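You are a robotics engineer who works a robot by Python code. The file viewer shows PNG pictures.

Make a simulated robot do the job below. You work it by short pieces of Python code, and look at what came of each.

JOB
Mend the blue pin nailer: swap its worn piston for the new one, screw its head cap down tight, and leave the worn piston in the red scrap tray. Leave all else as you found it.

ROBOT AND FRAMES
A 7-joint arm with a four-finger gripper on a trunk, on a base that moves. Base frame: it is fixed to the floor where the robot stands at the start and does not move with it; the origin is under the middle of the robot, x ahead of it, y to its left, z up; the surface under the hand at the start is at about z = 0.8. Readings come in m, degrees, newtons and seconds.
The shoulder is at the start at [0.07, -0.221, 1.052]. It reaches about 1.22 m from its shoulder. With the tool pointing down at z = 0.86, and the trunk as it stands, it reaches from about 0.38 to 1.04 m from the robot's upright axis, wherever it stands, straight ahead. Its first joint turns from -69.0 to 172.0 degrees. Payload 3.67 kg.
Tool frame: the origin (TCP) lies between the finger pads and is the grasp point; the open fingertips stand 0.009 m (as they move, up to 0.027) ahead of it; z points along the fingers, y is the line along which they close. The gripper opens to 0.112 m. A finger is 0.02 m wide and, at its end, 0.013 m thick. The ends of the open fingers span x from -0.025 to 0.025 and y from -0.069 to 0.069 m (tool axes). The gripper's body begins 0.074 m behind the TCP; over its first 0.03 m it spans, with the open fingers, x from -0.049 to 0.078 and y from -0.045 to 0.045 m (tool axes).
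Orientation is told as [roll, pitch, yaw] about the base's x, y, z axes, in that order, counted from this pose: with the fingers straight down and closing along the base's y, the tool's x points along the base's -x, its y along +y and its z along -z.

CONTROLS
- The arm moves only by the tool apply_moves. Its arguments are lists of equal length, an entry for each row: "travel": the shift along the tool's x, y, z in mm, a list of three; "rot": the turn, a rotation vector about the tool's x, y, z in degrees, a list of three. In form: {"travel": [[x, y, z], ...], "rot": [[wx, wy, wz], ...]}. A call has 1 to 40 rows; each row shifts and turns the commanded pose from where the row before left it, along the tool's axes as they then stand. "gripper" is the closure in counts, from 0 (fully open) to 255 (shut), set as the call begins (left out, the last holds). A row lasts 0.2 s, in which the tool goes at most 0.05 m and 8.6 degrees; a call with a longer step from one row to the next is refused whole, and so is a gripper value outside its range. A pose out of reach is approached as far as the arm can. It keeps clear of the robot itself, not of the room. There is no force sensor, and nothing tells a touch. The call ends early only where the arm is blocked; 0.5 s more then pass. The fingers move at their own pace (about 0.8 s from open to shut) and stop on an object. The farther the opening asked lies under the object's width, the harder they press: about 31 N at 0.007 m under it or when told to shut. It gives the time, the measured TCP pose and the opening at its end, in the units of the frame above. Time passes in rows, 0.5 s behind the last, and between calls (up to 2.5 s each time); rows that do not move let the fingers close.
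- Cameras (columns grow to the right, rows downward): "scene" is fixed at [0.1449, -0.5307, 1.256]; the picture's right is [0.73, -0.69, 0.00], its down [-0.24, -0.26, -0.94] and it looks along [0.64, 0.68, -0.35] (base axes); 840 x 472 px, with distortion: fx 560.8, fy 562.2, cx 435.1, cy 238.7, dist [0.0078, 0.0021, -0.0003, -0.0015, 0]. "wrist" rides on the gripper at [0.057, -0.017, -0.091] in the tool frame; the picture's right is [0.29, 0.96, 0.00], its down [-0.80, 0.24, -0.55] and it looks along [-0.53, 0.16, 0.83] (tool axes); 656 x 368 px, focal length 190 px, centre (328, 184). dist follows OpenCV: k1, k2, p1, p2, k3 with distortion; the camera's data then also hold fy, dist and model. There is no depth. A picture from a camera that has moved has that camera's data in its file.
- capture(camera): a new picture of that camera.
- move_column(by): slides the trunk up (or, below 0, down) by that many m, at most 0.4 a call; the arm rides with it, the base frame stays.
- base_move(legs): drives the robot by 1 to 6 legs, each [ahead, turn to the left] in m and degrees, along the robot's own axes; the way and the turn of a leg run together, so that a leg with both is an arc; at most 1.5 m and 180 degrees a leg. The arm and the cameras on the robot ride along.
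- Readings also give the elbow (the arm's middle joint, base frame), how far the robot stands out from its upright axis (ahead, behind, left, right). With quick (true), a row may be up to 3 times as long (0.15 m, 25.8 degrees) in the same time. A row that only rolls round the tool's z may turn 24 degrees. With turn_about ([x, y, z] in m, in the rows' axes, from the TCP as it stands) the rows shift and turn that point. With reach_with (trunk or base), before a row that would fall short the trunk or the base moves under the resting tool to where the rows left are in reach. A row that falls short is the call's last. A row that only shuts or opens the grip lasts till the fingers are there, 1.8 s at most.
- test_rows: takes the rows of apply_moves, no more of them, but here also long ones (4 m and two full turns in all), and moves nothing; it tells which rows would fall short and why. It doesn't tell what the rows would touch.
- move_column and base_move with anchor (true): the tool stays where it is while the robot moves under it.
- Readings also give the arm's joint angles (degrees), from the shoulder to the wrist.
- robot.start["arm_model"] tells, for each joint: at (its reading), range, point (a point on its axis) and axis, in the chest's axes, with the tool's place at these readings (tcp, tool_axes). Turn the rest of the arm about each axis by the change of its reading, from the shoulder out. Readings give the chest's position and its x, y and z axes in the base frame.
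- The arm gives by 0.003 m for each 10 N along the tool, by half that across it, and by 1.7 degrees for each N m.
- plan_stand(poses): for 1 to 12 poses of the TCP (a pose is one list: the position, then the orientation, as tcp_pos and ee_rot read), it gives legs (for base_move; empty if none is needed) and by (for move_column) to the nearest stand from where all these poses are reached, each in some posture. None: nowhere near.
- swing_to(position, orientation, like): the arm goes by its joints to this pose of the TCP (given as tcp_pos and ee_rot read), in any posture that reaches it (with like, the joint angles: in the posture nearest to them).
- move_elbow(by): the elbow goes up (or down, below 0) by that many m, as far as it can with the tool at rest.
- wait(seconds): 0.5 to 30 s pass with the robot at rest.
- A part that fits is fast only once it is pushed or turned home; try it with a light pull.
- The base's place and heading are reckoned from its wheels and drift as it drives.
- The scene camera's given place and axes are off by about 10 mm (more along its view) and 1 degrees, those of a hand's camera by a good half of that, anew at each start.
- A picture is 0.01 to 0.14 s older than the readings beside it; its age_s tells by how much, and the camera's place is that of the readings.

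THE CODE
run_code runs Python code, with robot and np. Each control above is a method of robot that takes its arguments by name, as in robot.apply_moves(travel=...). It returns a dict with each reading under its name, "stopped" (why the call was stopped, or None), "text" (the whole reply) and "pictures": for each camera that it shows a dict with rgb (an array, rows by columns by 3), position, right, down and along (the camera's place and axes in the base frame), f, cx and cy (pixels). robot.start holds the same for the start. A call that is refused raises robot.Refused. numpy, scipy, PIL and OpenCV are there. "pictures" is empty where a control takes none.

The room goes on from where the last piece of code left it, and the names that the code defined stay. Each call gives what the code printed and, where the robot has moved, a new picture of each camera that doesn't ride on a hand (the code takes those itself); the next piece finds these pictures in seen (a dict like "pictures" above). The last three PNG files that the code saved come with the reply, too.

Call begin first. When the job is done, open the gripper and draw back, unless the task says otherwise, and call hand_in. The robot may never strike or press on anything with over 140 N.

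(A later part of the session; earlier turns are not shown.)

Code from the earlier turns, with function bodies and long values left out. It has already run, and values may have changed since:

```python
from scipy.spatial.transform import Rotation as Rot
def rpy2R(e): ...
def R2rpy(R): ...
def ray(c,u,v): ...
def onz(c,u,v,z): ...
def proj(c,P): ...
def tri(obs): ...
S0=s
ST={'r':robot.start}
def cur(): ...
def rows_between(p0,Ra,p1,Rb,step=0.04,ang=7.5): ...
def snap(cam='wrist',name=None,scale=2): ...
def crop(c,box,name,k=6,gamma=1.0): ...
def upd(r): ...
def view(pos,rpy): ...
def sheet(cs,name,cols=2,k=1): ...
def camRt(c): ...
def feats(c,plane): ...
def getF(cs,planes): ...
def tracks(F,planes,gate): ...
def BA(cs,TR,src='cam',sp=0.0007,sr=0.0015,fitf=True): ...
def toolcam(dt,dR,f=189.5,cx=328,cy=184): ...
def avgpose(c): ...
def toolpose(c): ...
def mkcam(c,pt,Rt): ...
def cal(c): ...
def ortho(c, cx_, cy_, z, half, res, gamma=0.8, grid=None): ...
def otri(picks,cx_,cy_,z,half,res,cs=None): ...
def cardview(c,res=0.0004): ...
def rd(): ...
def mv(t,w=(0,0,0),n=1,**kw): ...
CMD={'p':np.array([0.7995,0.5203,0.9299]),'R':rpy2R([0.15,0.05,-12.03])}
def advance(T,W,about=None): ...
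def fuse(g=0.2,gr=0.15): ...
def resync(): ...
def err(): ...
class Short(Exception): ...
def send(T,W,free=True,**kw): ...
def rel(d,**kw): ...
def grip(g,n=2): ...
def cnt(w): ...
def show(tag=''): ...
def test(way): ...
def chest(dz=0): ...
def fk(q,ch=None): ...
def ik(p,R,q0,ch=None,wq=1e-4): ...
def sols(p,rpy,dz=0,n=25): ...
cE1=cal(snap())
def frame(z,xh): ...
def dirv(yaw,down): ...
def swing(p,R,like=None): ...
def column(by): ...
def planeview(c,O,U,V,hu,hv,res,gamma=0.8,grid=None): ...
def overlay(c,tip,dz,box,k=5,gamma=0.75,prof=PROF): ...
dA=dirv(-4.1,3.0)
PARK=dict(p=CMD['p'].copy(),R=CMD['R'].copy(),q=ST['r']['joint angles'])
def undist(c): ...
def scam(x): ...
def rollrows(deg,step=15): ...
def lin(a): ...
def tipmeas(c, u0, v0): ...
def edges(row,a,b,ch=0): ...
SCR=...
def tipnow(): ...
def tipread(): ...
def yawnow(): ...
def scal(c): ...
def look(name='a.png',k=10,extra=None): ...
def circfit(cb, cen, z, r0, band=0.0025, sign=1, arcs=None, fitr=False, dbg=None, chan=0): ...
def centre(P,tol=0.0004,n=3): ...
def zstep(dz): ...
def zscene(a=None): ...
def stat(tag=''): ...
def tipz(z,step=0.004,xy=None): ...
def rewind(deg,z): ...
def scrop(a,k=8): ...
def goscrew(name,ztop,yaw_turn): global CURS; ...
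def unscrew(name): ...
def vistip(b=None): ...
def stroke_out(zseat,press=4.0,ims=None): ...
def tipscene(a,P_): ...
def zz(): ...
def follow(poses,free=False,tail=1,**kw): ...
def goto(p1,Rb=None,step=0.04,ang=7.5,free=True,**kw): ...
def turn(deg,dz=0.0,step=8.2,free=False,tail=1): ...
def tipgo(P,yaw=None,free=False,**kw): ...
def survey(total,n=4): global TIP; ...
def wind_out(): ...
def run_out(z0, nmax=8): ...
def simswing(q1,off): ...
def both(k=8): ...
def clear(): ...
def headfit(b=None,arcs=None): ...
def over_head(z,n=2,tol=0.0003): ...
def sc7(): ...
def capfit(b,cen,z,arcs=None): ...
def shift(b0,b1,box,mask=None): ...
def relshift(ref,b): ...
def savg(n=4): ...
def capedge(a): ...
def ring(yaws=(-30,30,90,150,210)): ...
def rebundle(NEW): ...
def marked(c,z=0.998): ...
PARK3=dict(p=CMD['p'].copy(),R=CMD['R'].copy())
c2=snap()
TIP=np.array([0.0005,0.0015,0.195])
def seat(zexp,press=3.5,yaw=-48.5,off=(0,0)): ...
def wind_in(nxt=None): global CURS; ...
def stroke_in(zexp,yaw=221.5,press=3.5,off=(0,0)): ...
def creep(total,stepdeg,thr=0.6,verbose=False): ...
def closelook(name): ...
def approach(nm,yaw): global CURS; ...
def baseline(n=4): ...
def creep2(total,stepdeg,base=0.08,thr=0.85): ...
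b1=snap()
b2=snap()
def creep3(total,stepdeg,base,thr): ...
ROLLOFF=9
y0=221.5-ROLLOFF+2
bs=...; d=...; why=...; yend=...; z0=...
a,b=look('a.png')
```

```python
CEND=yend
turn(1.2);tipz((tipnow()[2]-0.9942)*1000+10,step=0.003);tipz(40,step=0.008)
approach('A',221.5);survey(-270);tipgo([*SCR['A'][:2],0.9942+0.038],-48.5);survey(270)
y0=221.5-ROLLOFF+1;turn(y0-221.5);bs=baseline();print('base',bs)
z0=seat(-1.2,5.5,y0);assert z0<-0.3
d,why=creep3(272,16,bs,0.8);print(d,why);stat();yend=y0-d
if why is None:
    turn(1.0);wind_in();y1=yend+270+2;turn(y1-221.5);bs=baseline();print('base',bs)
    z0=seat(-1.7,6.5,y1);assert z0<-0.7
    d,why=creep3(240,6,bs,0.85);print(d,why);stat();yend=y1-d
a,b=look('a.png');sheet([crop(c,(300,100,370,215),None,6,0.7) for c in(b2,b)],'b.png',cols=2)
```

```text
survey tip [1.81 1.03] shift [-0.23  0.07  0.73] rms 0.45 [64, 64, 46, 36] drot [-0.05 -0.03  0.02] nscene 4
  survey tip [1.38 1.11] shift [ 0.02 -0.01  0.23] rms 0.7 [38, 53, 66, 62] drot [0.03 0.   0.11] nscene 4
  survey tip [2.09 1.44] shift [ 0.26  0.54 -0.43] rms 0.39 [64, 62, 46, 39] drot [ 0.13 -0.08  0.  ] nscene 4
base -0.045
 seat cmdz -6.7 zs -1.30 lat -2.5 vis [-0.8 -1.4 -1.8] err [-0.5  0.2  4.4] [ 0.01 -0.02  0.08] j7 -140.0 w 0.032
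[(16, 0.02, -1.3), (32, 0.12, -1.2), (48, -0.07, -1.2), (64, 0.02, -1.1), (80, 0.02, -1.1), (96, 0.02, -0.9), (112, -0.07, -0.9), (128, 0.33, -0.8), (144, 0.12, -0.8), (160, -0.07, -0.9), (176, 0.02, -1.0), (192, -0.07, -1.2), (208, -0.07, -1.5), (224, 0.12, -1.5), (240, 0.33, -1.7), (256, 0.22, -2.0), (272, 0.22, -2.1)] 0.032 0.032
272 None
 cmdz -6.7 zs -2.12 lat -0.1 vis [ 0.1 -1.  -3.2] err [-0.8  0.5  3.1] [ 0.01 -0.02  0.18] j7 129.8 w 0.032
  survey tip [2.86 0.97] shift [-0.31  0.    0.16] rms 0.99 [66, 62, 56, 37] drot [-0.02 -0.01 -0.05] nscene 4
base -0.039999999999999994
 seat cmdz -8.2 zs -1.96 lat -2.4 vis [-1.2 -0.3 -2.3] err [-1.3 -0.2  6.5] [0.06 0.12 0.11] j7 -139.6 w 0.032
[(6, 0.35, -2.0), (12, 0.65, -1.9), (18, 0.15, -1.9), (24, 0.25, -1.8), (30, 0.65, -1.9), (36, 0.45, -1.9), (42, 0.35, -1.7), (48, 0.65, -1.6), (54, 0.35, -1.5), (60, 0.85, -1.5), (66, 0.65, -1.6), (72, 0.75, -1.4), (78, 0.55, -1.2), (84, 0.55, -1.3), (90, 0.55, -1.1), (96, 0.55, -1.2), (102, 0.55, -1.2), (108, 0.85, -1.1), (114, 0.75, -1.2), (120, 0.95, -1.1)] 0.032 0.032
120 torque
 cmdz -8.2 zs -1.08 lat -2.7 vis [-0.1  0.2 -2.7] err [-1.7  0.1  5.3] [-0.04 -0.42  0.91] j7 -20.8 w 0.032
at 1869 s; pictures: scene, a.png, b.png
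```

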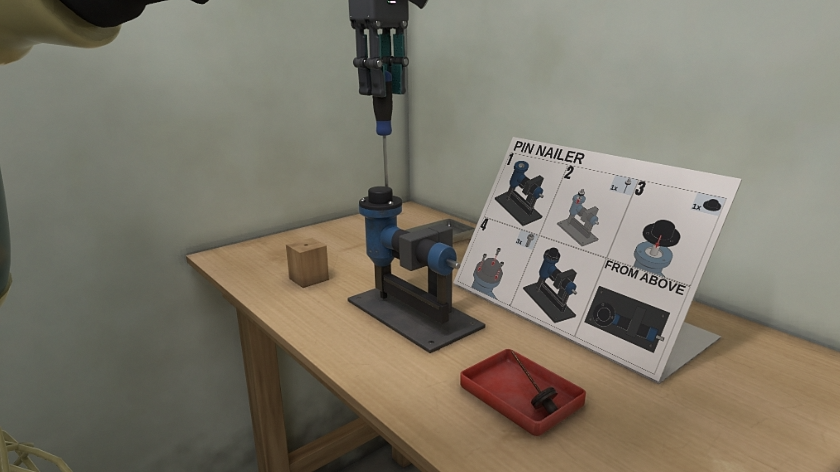

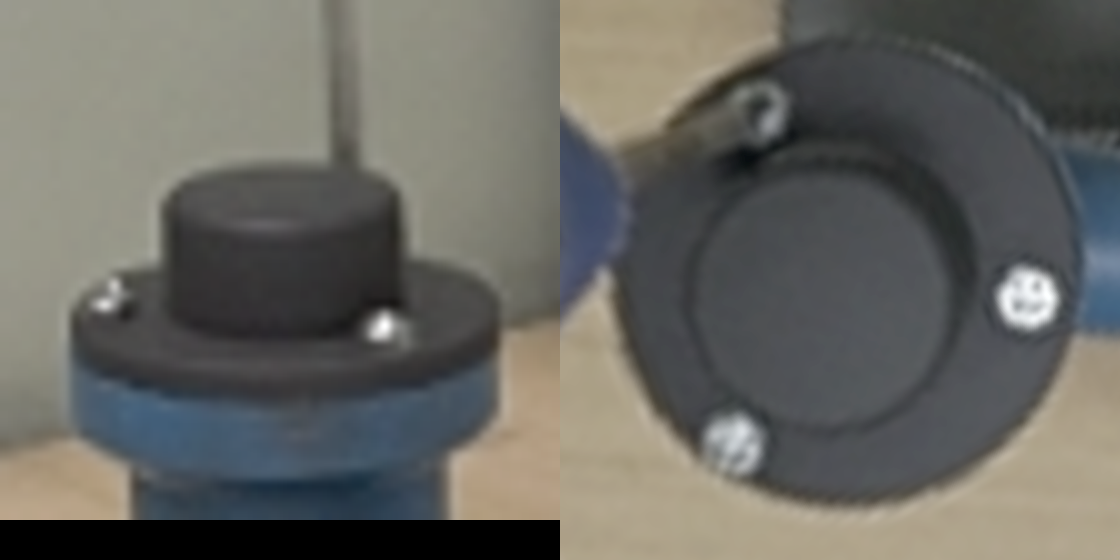

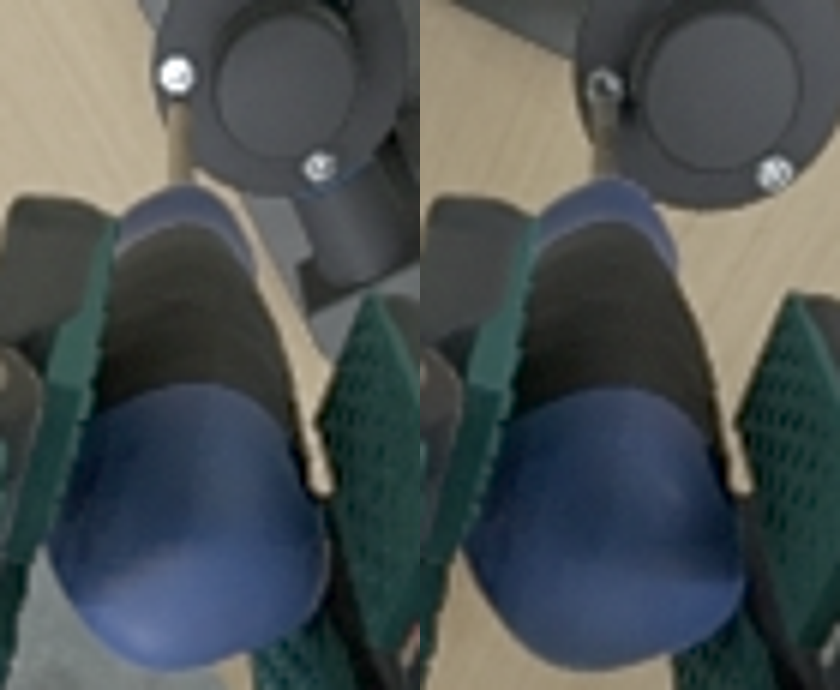

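```python
AEND=yend;print('expected crosses A, C',(AEND+52+45)%90-45,(CEND+52+45)%90-45)
turn(1.2);V,imD=closelook('a.png')
approach('B',138);bs=baseline();z0=seat(-1.8,6.5,138);assert z0<-0.7
print(creep3(21,3,bs,0.8));stat()
turn(1.2);tipz((tipnow()[2]-0.9942)*1000+10,step=0.003);tipz(45,step=0.008);show()
a=snap('scene');sheet([crop(x_,(350,180,410,222),None,11,0.7) for x_ in(S0,a)],'b.png',cols=2)
```

```text
expected crosses A, C -34.5 -39.5
  survey tip [1.62 1.15] shift [-0.11 -0.2  -0.4 ] rms 0.59 [84, 40, 43, 68] drot [ 0.03 -0.    0.06] nscene 4
 seat cmdz -8.3 zs -1.59 lat -2.3 vis [-0.3  0.6 -2.2] err [0.1 0.5 6.2] [ 0.01 -0.02  0.07] j7 -65.1 w 0.032
[(3, 1.2, -1.4), (6, 1.4, -1.5)] 0.032 0.0325
(6, 'hand slip')
 cmdz -8.3 zs -1.47 lat -2.5 vis [-0.3  1.7 -2.9] err [-0.7  0.5  6. ] [ 0.22 -0.09  1.37] j7 -60.5 w 0.0325
 t 1911.2 pos [0.7041 0.1493 1.2347] [0.4, 0.1, 133.0] w 0.0325 q [116.2, 64.5, 80.4, 119.1, -73.3, -97.2, -60.6] err [-1.3 -0.5  0.5] [-0.34  0.21 -0.23]
at 1911 s; pictures: scene, a.png, b.png
```

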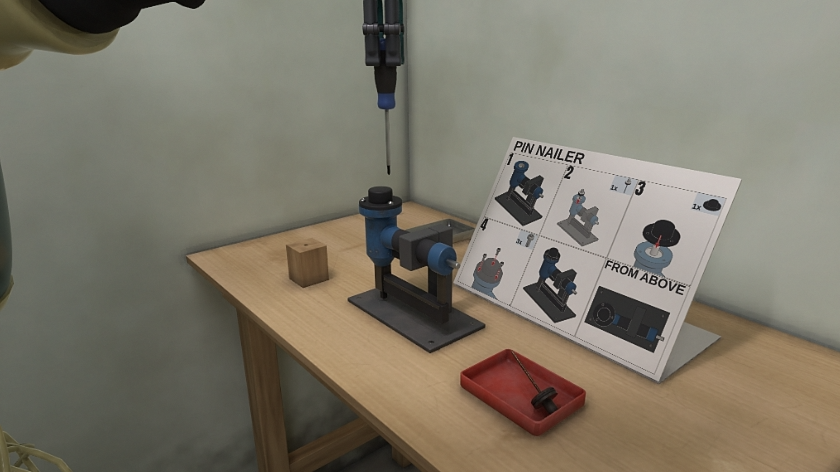

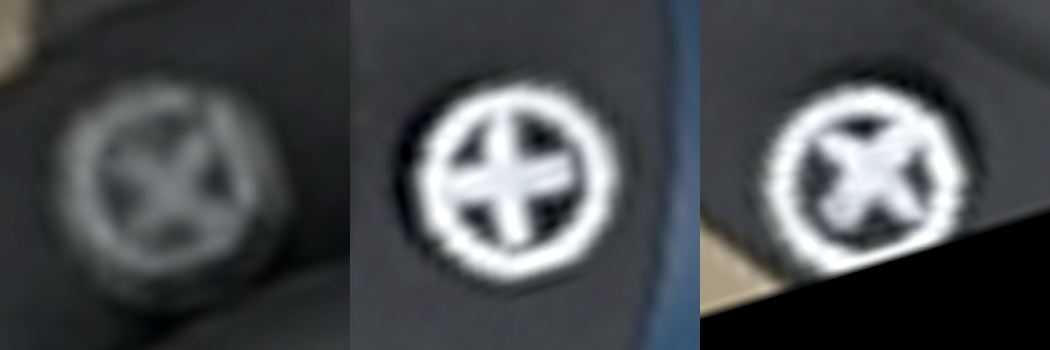

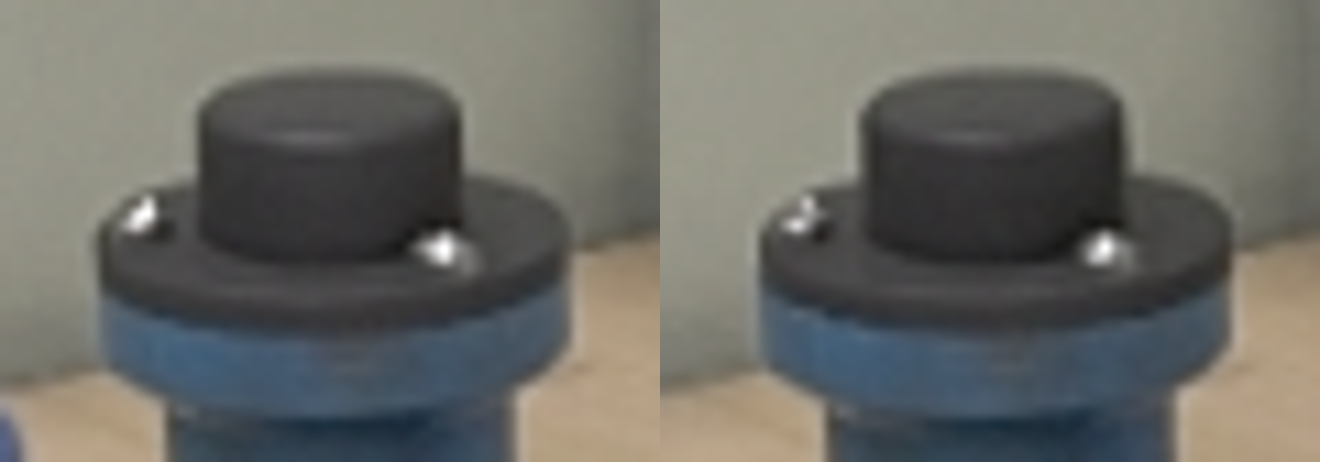

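```python
def lastpass(nm,yw):
    approach(nm,yw);bs=baseline();z0=seat(-1.7,6.5,yw)
    if z0>-0.5: print('not seated');return None
    done=0;log=[];w0=ST['r']['gripper_width'];es=[];why=None
    while done<90:
        turn(-3);done+=3;e=err()[1][2]-bs;es.append(e);w=ST['r']['gripper_width'];zs=zscene()[0];log.append((done,round(float(e),2),round(float(zs),1),w))
        why='torque' if len(es)>1 and np.mean(es[-2:])>1.15 else 'slip' if abs(w-w0)>0.00025 else 'cam-out' if zs-z0>1.1 else None
        if why: break
    print(log,why);turn(1.5);tipz((tipnow()[2]-0.9942)*1000+10,step=0.003);tipz(45,step=0.008)
    return yw-done
print(AEND,CEND)
AEND2=lastpass('A',AEND+90-4+1.5);show();b3=snap()
V,imE=closelook('a.png')
sheet([crop(c,(300,100,370,215),None,6,0.7) for c in(b2,b3)],'b.png',cols=2)
```

```text
93.5 88.5
  survey tip [0.12 0.52] shift [ 0.41 -0.71  0.51] rms 0.6 [62, 65, 45, 37] drot [-0.1  -0.11 -0.1 ] nscene 4
 seat cmdz -8.2 zs -1.46 lat -2.0 vis [-1.8  0.2 -3.1] err [-0.7  0.6  5.1] [-0.22  0.05  0.23] j7 -107.4 w 0.0325
[(3, 0.9, -1.5, 0.0325), (6, 0.9, -1.3, 0.0325), (9, 1.0, -1.4, 0.0325), (12, 1.0, -1.4, 0.0325), (15, 0.7, -1.4, 0.0325), (18, 0.8, -1.3, 0.0325), (21, 1.1, -1.3, 0.0325), (24, 0.6, -1.4, 0.0325), (27, 1.1, -1.4, 0.0325), (30, 0.9, -1.5, 0.0325), (33, 0.9, -1.4, 0.0325), (36, 0.8, -1.5, 0.0325), (39, 1.0, -1.4, 0.0325), (42, 0.9, -1.4, 0.0325), (45, 1.1, -1.5, 0.0325), (48, 1.1, -1.5, 0.0325), (51, 0.8, -1.4, 0.0325), (54, 0.9, -1.3, 0.0325), (57, 0.9, -1.3, 0.0325), (60, 1.3, -1.4, 0.0325), (63, 1.3, -1.3, 0.0325)] torque
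 t 1951.0 pos [0.7326 0.1908 1.2335] [0.2, 0.1, 119.4] w 0.0325 q [114.4, 59.2, 80.9, 114.6, -73.8, -96.0, -46.3] err [-0.2  1.1 -0.7] [-0.21  0.08 -0.07]
at 1965 s; pictures: scene, a.png, b.png
```

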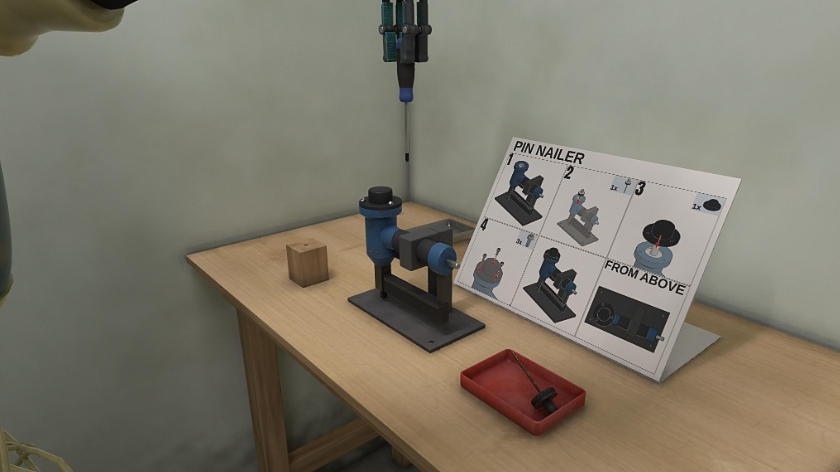

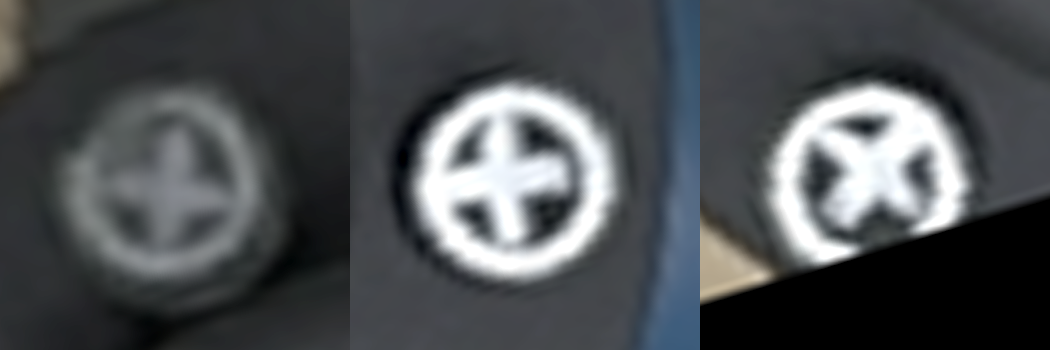

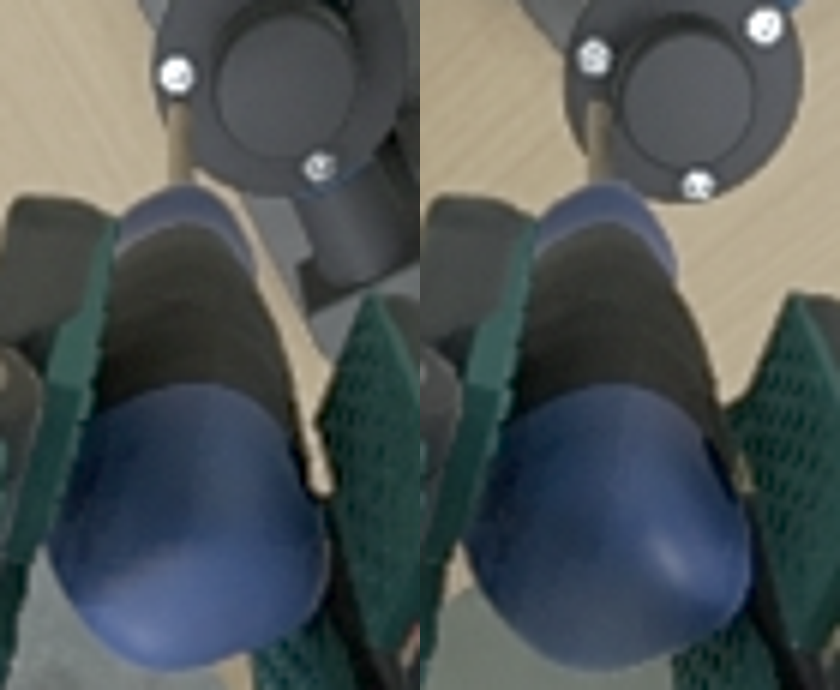

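```python
CEND2=lastpass('C',CEND+90-4+1.5);show();b4=snap()
V,imF=closelook('a.png')
a=snap('scene');sheet([crop(x_,(350,180,410,222),None,11,0.7) for x_ in(S0,a)],'b.png',cols=2)
```

```text
survey tip [0.92 0.44] shift [-0.17  0.55 -0.07] rms 0.67 [42, 59, 66, 49] drot [0.08 0.09 0.04] nscene 4
 seat cmdz -8.2 zs -1.48 lat -2.1 vis [-0.2  0.3 -2.7] err [-0.5 -0.1  6.6] [ 0.05 -0.04  0.3 ] j7 -97.4 w 0.0325
[(3, 0.45, -1.5, 0.0325), (6, 0.75, -1.5, 0.0325), (9, 0.95, -1.5, 0.0325), (12, 0.35, -1.5, 0.0325), (15, 0.75, -1.6, 0.0325), (18, 0.95, -1.3, 0.0325), (21, 0.85, -1.4, 0.0325), (24, 0.35, -1.3, 0.0325), (27, 0.95, -1.4, 0.0325), (30, 0.45, -1.3, 0.0325), (33, 1.15, -1.5, 0.0325), (36, 1.05, -1.4, 0.0325), (39, 0.55, -1.4, 0.0322)] slip
 t 1997.5 pos [0.6824 0.1926 1.2335] [-0.1, 0.0, 138.5] w 0.0322 q [112.9, 61.0, 84.3, 121.3, -73.1, -96.5, -59.9] err [-0.2 -0.  -0.7] [ 0.02 -0.1   0.  ]
at 2012 s; pictures: scene, a.png, b.png
```

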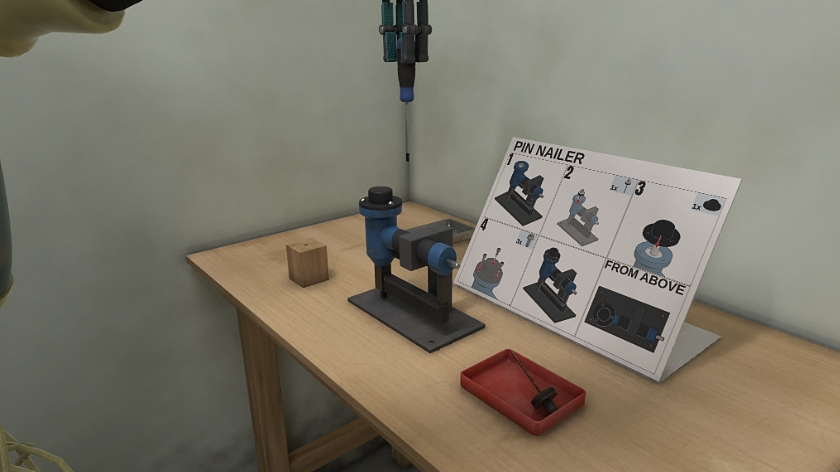

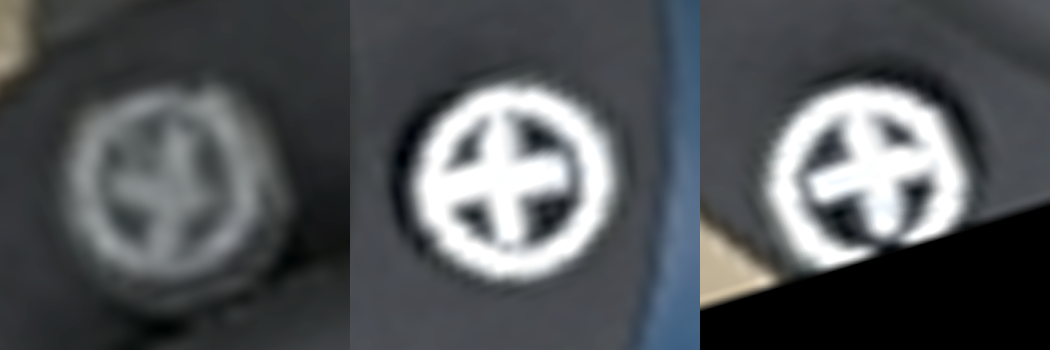

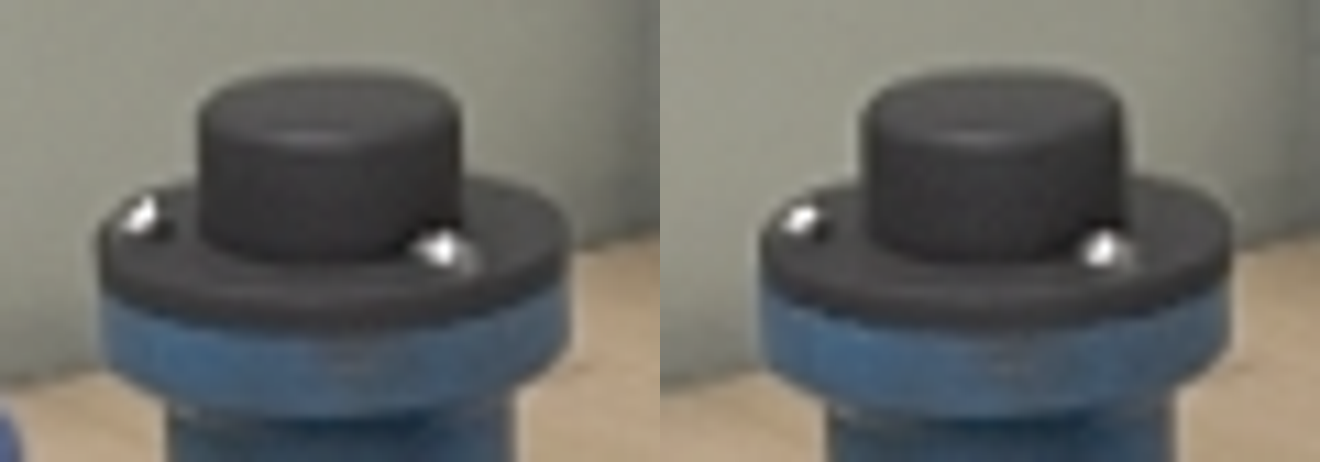

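```python
fuse(0.5,0.3)
goto([0.70,0.15,1.28],[0,0,20]);goto([0.68,0.10,1.28],[0,0,60]);goto([0.62,-0.15,1.25],[0,0,90]);goto([0.58,-0.30,1.12],[0,0,110]);show()
RP2=PARK3['R']@Rot.from_rotvec([0,0,np.radians(15)]).as_matrix()
q,e=ik(np.array([0.58,-0.33,1.12]),RP2,np.array([66.0,135.9,74.1,134.8,-64.2,38.0,-75]))
P_=simswing(q,TIP);assert P_[:,2].min()>0.865 and P_[:,0].max()<0.83 and P_[:,1].max()<-0.09
swing([0.58,-0.33,1.12],RP2,q);show()
goto([0.54,-0.328,1.02],step=0.03)
goto(PARK['p']+[-0.002,0,0.03],step=0.03);send([[0,0,0]],[[0,0,0]]);goto(PARK['p']+[-0.001,0,0.008],step=0.008);show()
goto(PARK['p']+[0.0002,0,0.0],step=0.002,free=False);show();c0=snap()
grip(cnt(0.038),3);show();c1=snap()
grip(cnt(0.055),3);upd(robot.wait(seconds=1));c2_=snap()
sheet([crop(c,(260,90,400,260),None,3,0.75) for c in(c0,c1,c2_)],'a.png',cols=3)
```

```text
t 2020.1 pos [ 0.5807 -0.3     1.1208] [0.0, -0.1, 109.6] w 0.0322 q [102.0, 116.0, 90.8, 122.1, -88.6, -102.6, -85.7] err [ 0.5 -0.   0.6] [ 0.09  0.06 -0.35]
[[0.58, -0.301, 0.925], [0.627, -0.239, 0.894], [0.671, -0.185, 0.885], [0.712, -0.148, 0.895], [0.75, -0.135, 0.922], [0.78, -0.15, 0.96], [0.799, -0.193, 1.006], [0.799, -0.26, 1.056], [0.774, -0.344, 1.109]]
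 t 2025.0 pos [ 0.5798 -0.329   1.1188] [-85.4, -44.8, 83.0] w 0.0322 q [67.4, 136.0, 73.1, 134.6, -64.9, 37.0, -74.9] err [-0.2  1.  -1.2] [0.01 0.24 0.19]
 t 2030.1 pos [ 0.4577 -0.3283  0.8257] [-85.5, -44.9, 83.1] w 0.0322 q [85.9, 122.8, 23.5, 117.0, -90.1, 64.7, -68.2] err [-0.  -0.8  0.4] [0.05 0.08 0.12]
 t 2031.4 pos [ 0.4579 -0.3266  0.8175] [-85.5, -44.9, 83.1] w 0.0322 q [87.3, 122.2, 21.9, 116.1, -90.0, 65.2, -68.2] err [-1.   0.7  0.3] [0.05 0.08 0.12]
 t 2032.4 pos [ 0.4584 -0.3272  0.8176] [-85.5, -44.9, 83.0] w 0.0378 q [87.1, 122.3, 22.0, 116.2, -90.0, 65.2, -68.1] err [-0.5  0.1  0.4] [0.05 0.08 0.02]
at 2034 s; pictures: scene, a.png
```

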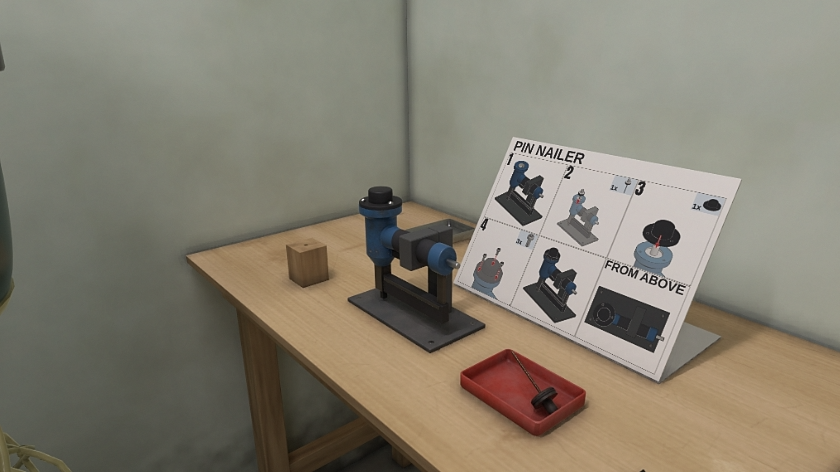

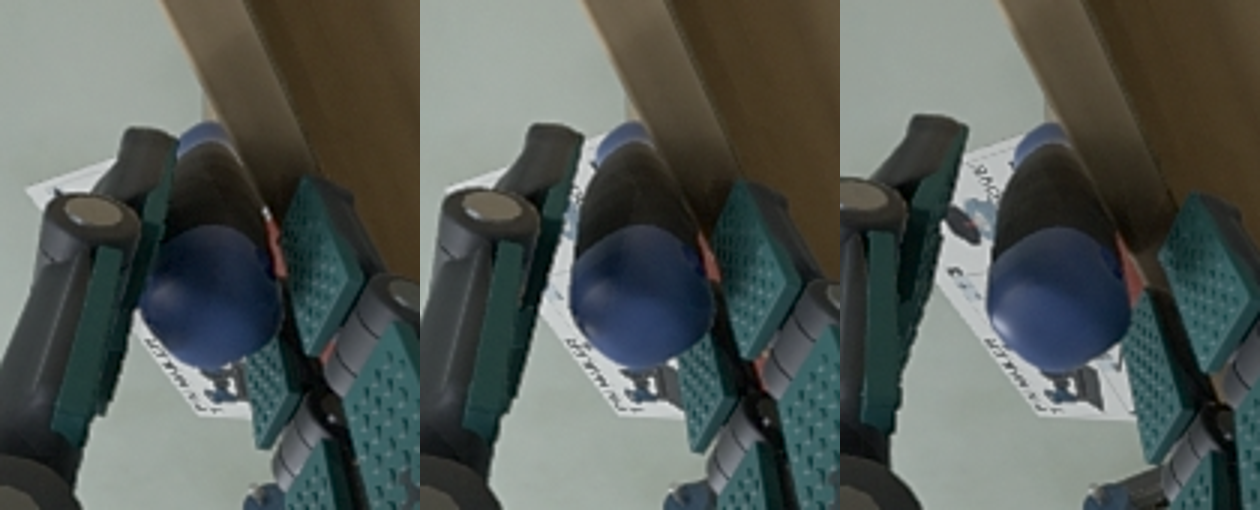

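```python
goto(CMD['p']-dA*0.068,step=0.012)
goto([0.39,-0.323,0.94],step=0.03);goto([0.52,-0.33,1.03],step=0.03);goto([0.58,-0.33,1.12]);show()
q,e=ik(np.array([0.58,-0.30,1.12]),rpy2R([0,0,110]),np.array([103,116,89,121,-89,-103,-87.]))
swing([0.58,-0.30,1.12],[0,0,110],q)
goto([0.53,-0.33,1.0],[0,0,150]);goto([0.50,-0.33,0.92],[0,0,176.0],step=0.02);show();clear()
grip(cnt(0.06));cE4=cal(snap())
sheet([ortho(c,0.55,-0.335,0.814,0.12,0.0003,grid=0.02)[:,200:600] for c in(cE1,cE4)],'c.png',cols=2)
```

```text
t 2040.5 pos [ 0.5796 -0.332   1.1211] [-85.4, -45.0, 83.1] w 0.0551 q [60.9, 135.1, 75.4, 134.6, -65.9, 41.4, -71.1] err [-0.3 -1.6  0.9] [0.08 0.07 0.1 ]
 t 2048.4 pos [ 0.5012 -0.3314  0.9199] [0.0, 0.1, 176.1] w 0.0551 q [96.9, 126.3, 68.9, 123.7, -102.4, -79.4, -158.8] err [ 1.  -1.1 -0.1] [-0.02 -0.12  0.08]
elbow [ 0.039 -0.433  1.237] wrist [ 0.5   -0.329  1.142] {'head': np.float64(0.563), 'card': np.float64(0.687), 'card2': np.float64(0.566), 'clamp': np.float64(0.456)}
at 2049 s; pictures: scene, c.png
```

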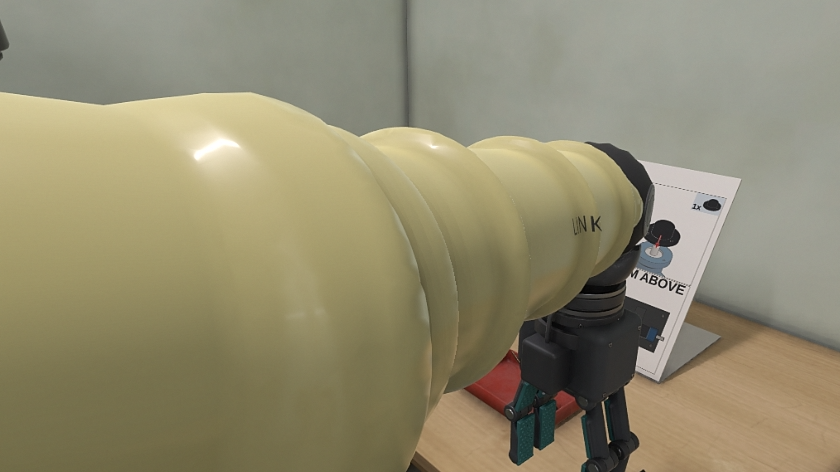

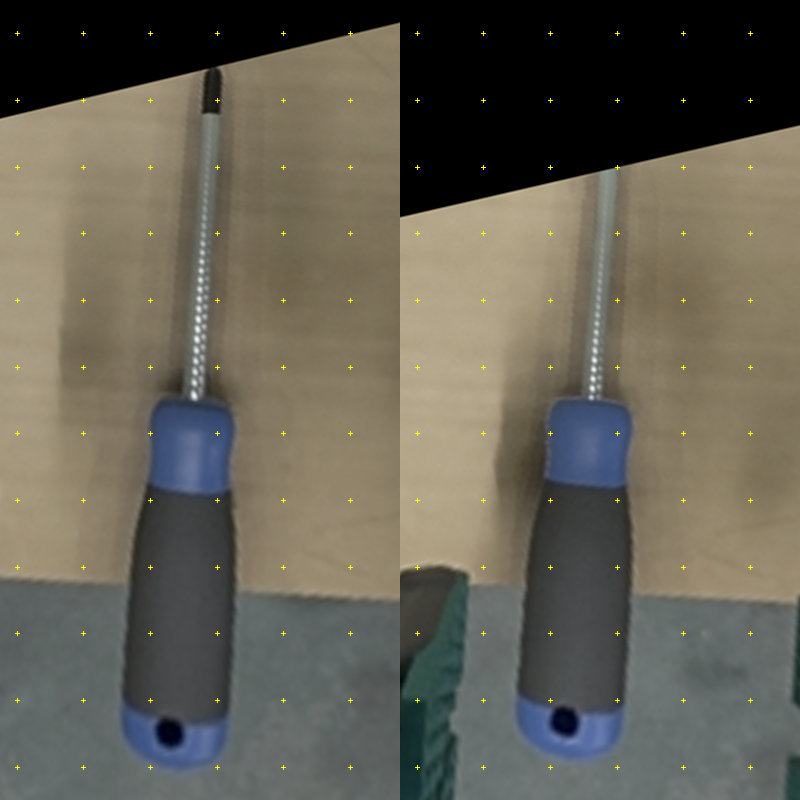

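```python
show()
p=snap('wrist','w_now.png')
s=snap('scene','s_now.png')
import inspect
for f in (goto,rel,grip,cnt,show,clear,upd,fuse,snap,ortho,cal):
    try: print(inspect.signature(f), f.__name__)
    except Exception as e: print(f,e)
print(CMD)
```

```text
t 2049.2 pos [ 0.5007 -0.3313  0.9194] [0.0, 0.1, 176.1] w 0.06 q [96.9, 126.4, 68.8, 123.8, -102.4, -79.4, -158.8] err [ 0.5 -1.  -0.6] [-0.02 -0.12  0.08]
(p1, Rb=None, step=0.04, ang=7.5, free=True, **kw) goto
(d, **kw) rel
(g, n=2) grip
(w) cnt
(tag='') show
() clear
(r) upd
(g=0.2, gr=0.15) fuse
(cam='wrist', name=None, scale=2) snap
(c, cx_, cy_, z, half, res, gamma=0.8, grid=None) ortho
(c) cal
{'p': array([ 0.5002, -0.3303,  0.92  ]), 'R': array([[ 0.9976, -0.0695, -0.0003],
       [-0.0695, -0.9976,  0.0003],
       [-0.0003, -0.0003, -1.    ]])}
at 2049 s; pictures: w_now.png, s_now.png
```

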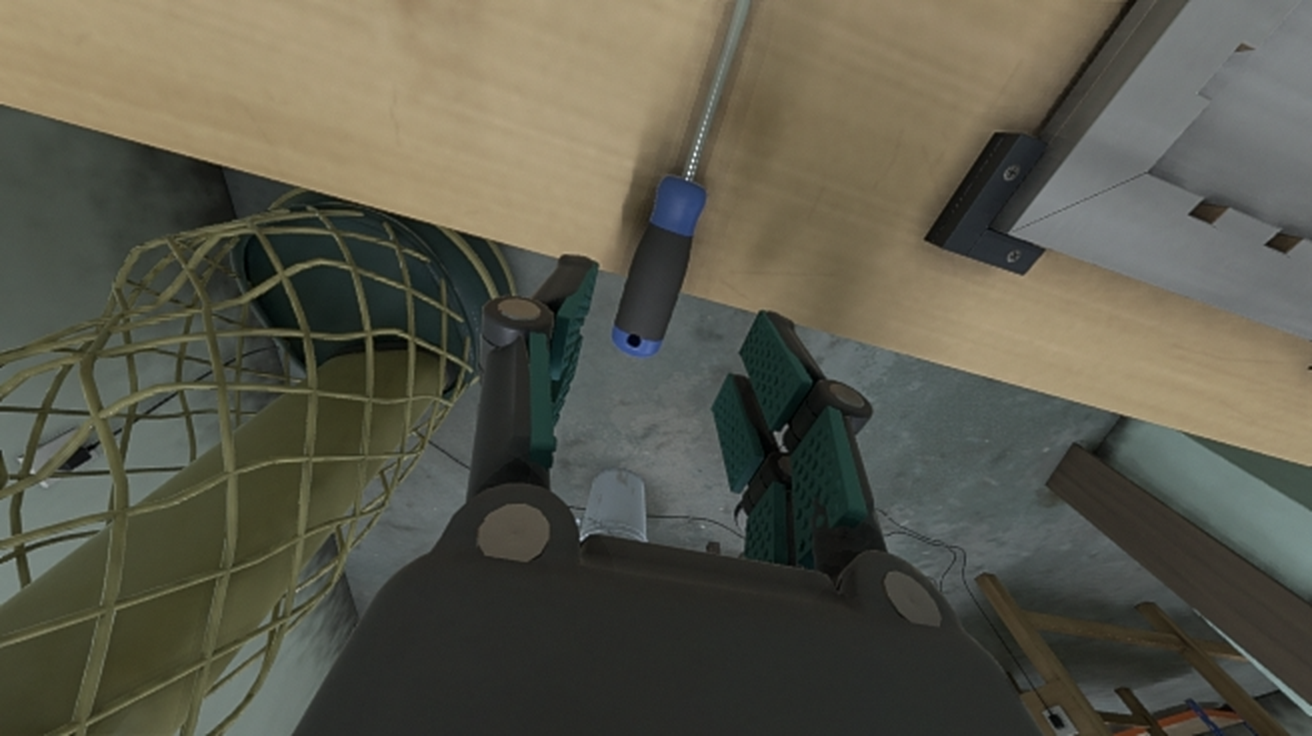

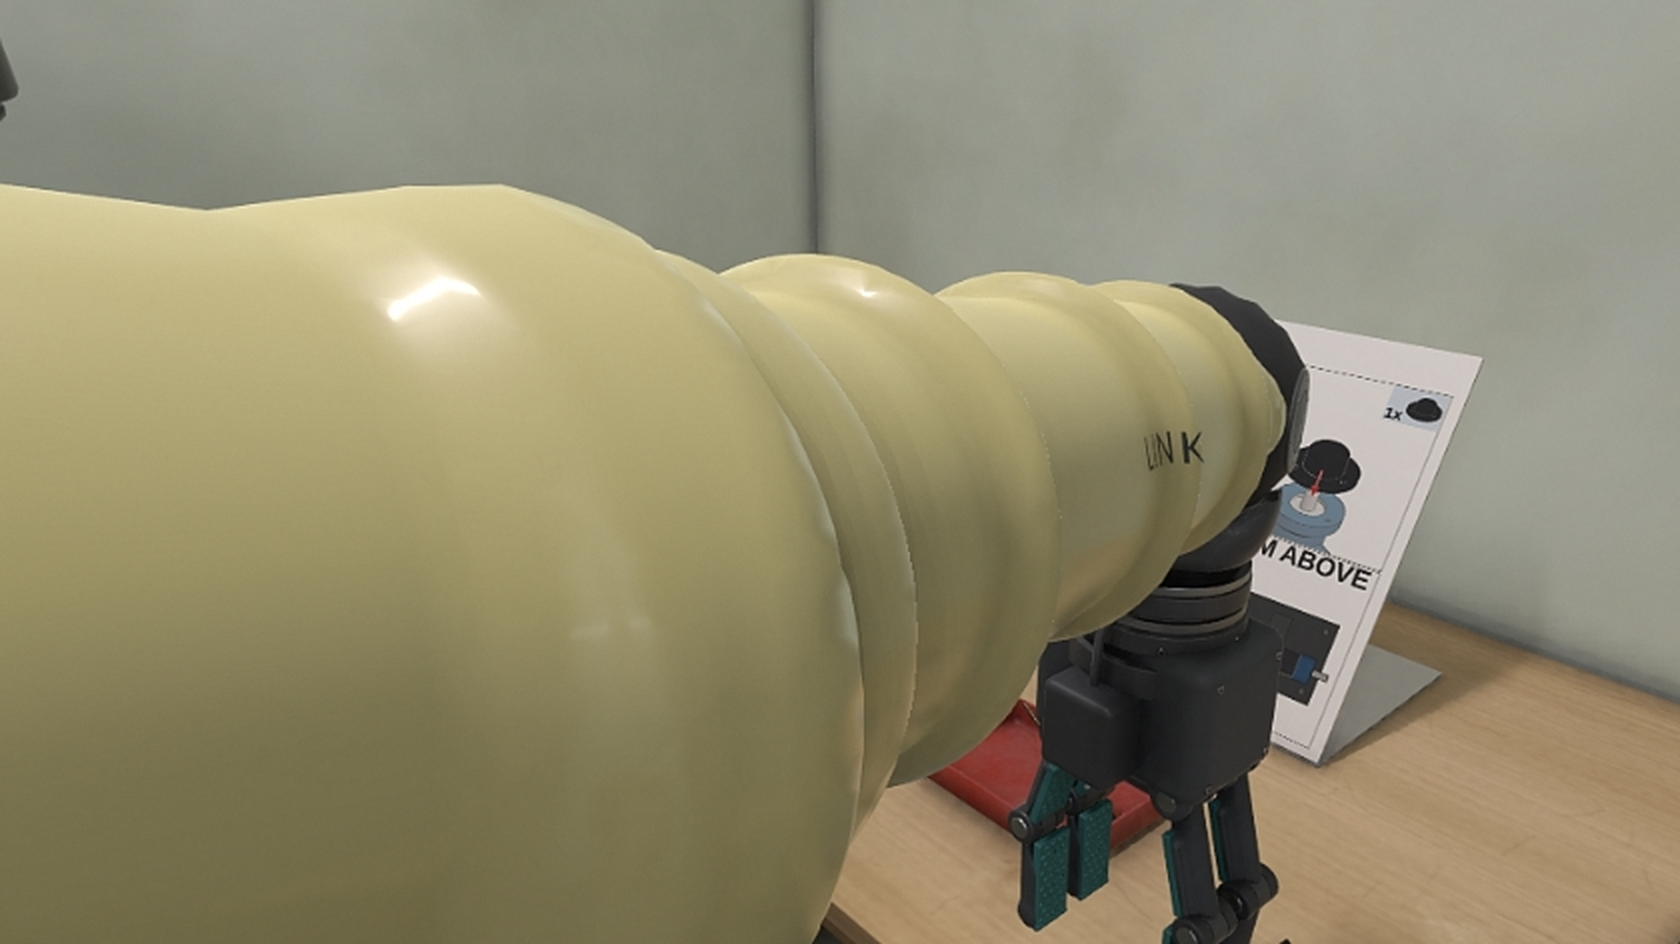

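```python
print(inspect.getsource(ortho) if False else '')
c=cal(p) if isinstance(p,dict) else p
o=ortho(c,0.52,-0.33,0.818,0.1,0.0003,grid=0.02)
from PIL import Image
(Image.fromarray(o) if isinstance(o,np.ndarray) else o).save('o1.png')
goto([0.4885,-0.329,0.875],[0,0,176.3],step=0.015)
show()
p2=snap('wrist','w2.png')
```

```text
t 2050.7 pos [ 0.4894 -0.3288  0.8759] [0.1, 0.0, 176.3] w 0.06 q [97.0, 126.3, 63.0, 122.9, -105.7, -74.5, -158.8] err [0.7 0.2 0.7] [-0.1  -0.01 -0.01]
at 2051 s; pictures: scene, o1.png, w2.png
```

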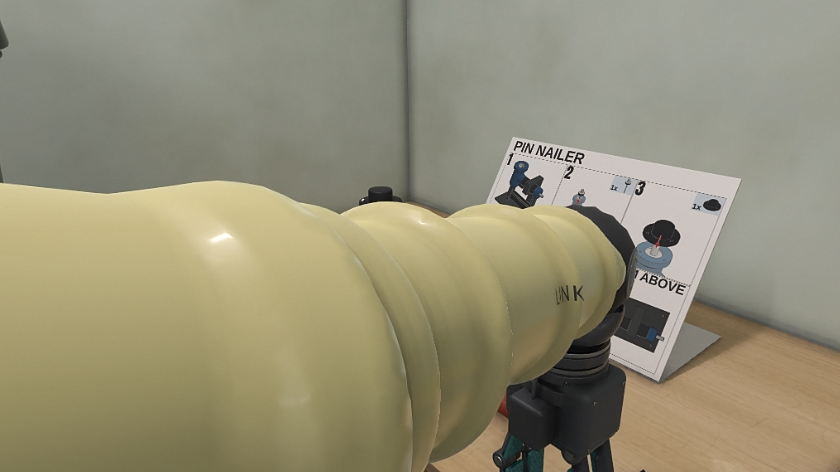

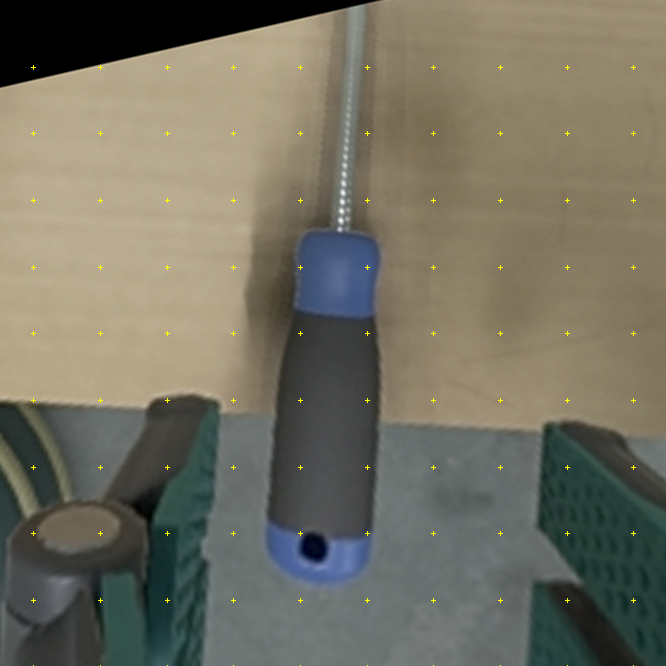

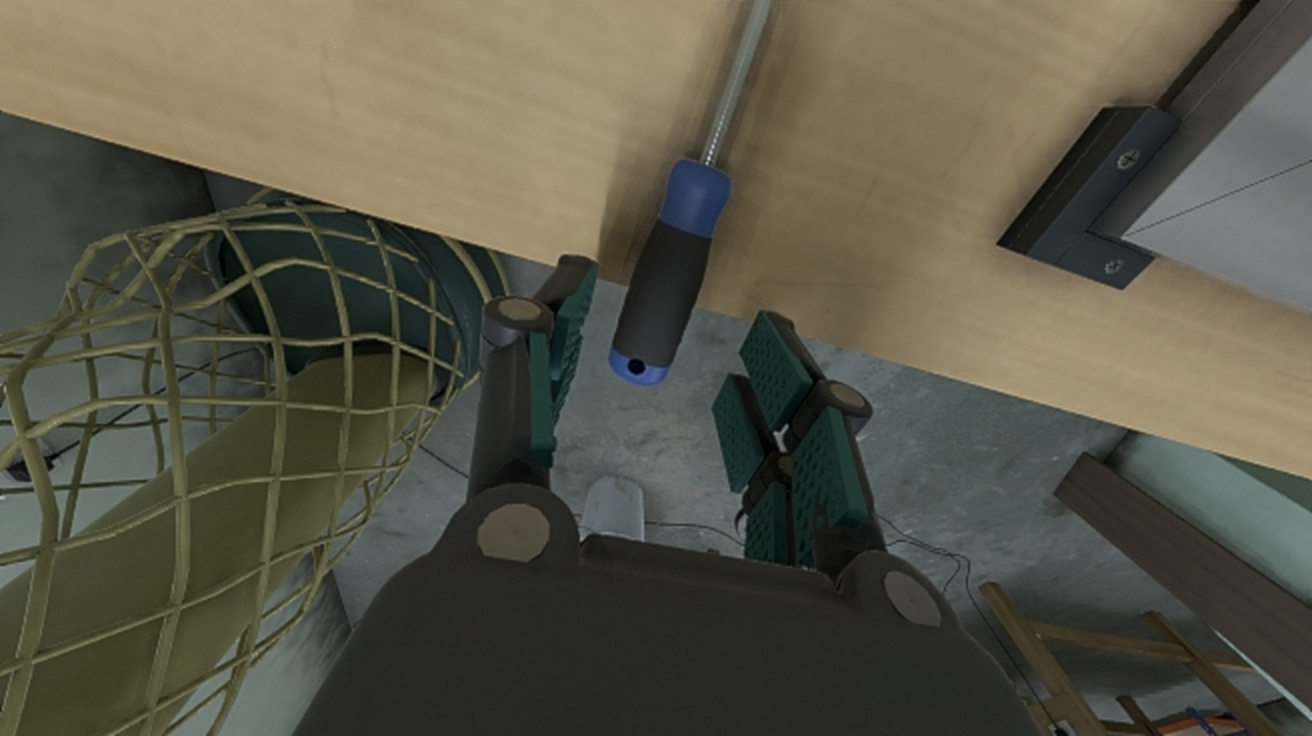

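```python
goto([0.4885,-0.3286,0.845],[0,0,176.3],step=0.012,free=False)
goto([0.4885,-0.3286,0.8295],[0,0,176.3],step=0.005,free=False)
show()
grip(cnt(0.04)); grip(cnt(0.036)); grip(cnt(0.028)); grip(cnt(0.018),3)
show()
p3=snap('wrist','w3.png')
```

```text
t 2052.7 pos [ 0.4883 -0.3293  0.8293] [0.1, 0.0, 176.3] w 0.06 q [96.7, 124.6, 58.3, 121.0, -107.7, -70.0, -158.0] err [-0.2 -0.7 -0.2] [-0.1  -0.01 -0.01]
 t 2055.9 pos [ 0.4886 -0.3289  0.829 ] [-0.3, -0.1, 176.6] w 0.0336 q [96.7, 124.6, 58.4, 120.9, -107.3, -70.0, -158.3] err [ 0.1 -0.3 -0.5] [0.31 0.06 0.29]
at 2056 s; pictures: scene, w3.png
```

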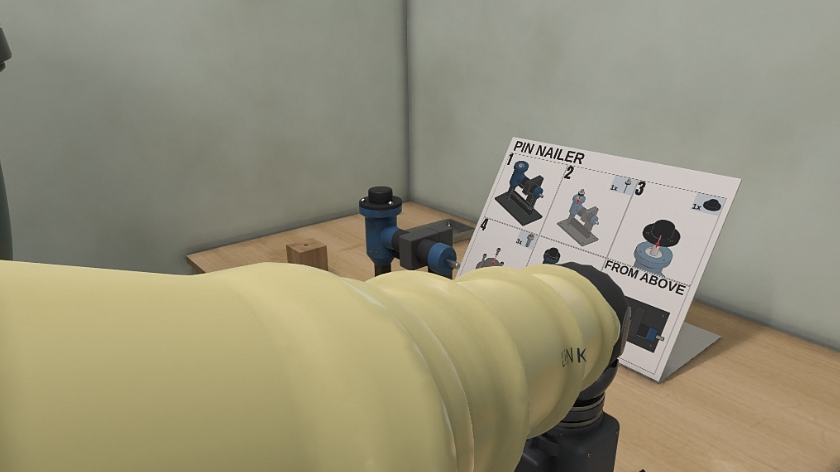

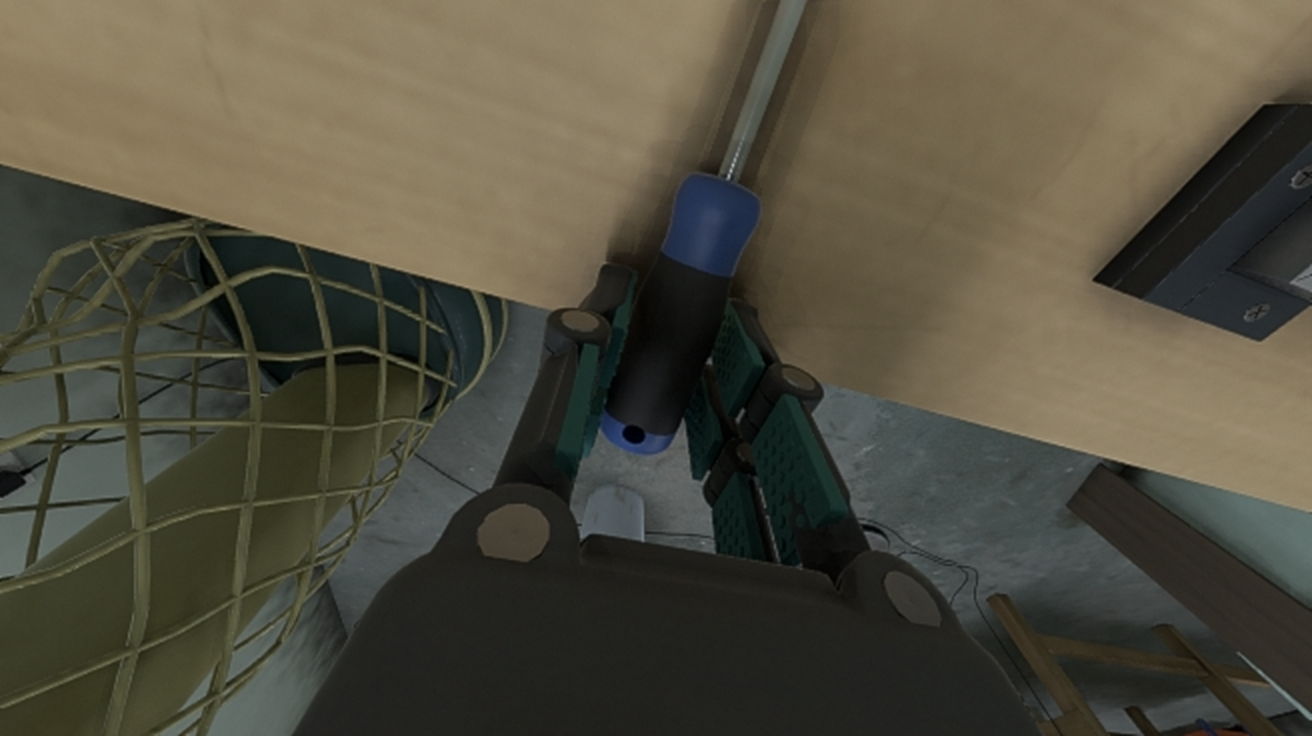

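```python
goto([0.4885,-0.3286,0.85],[0,0,176.3],step=0.007,free=False)
goto([0.50,-0.33,0.95],[0,0,176.3],step=0.02)
show(); clear()
p4=snap('wrist','w4.png')
```

```text
t 2058.8 pos [ 0.5002 -0.3292  0.9505] [-0.3, -0.1, 176.6] w 0.0336 q [95.2, 126.9, 74.7, 124.9, -98.8, -82.7, -159.8] err [0.1 0.6 0.4] [0.26 0.06 0.24]
elbow [ 0.034 -0.433  1.239] wrist [ 0.499 -0.33   1.172] {'head': np.float64(0.572), 'card': np.float64(0.692), 'card2': np.float64(0.572), 'clamp': np.float64(0.47)}
at 2059 s; pictures: scene, w4.png
```

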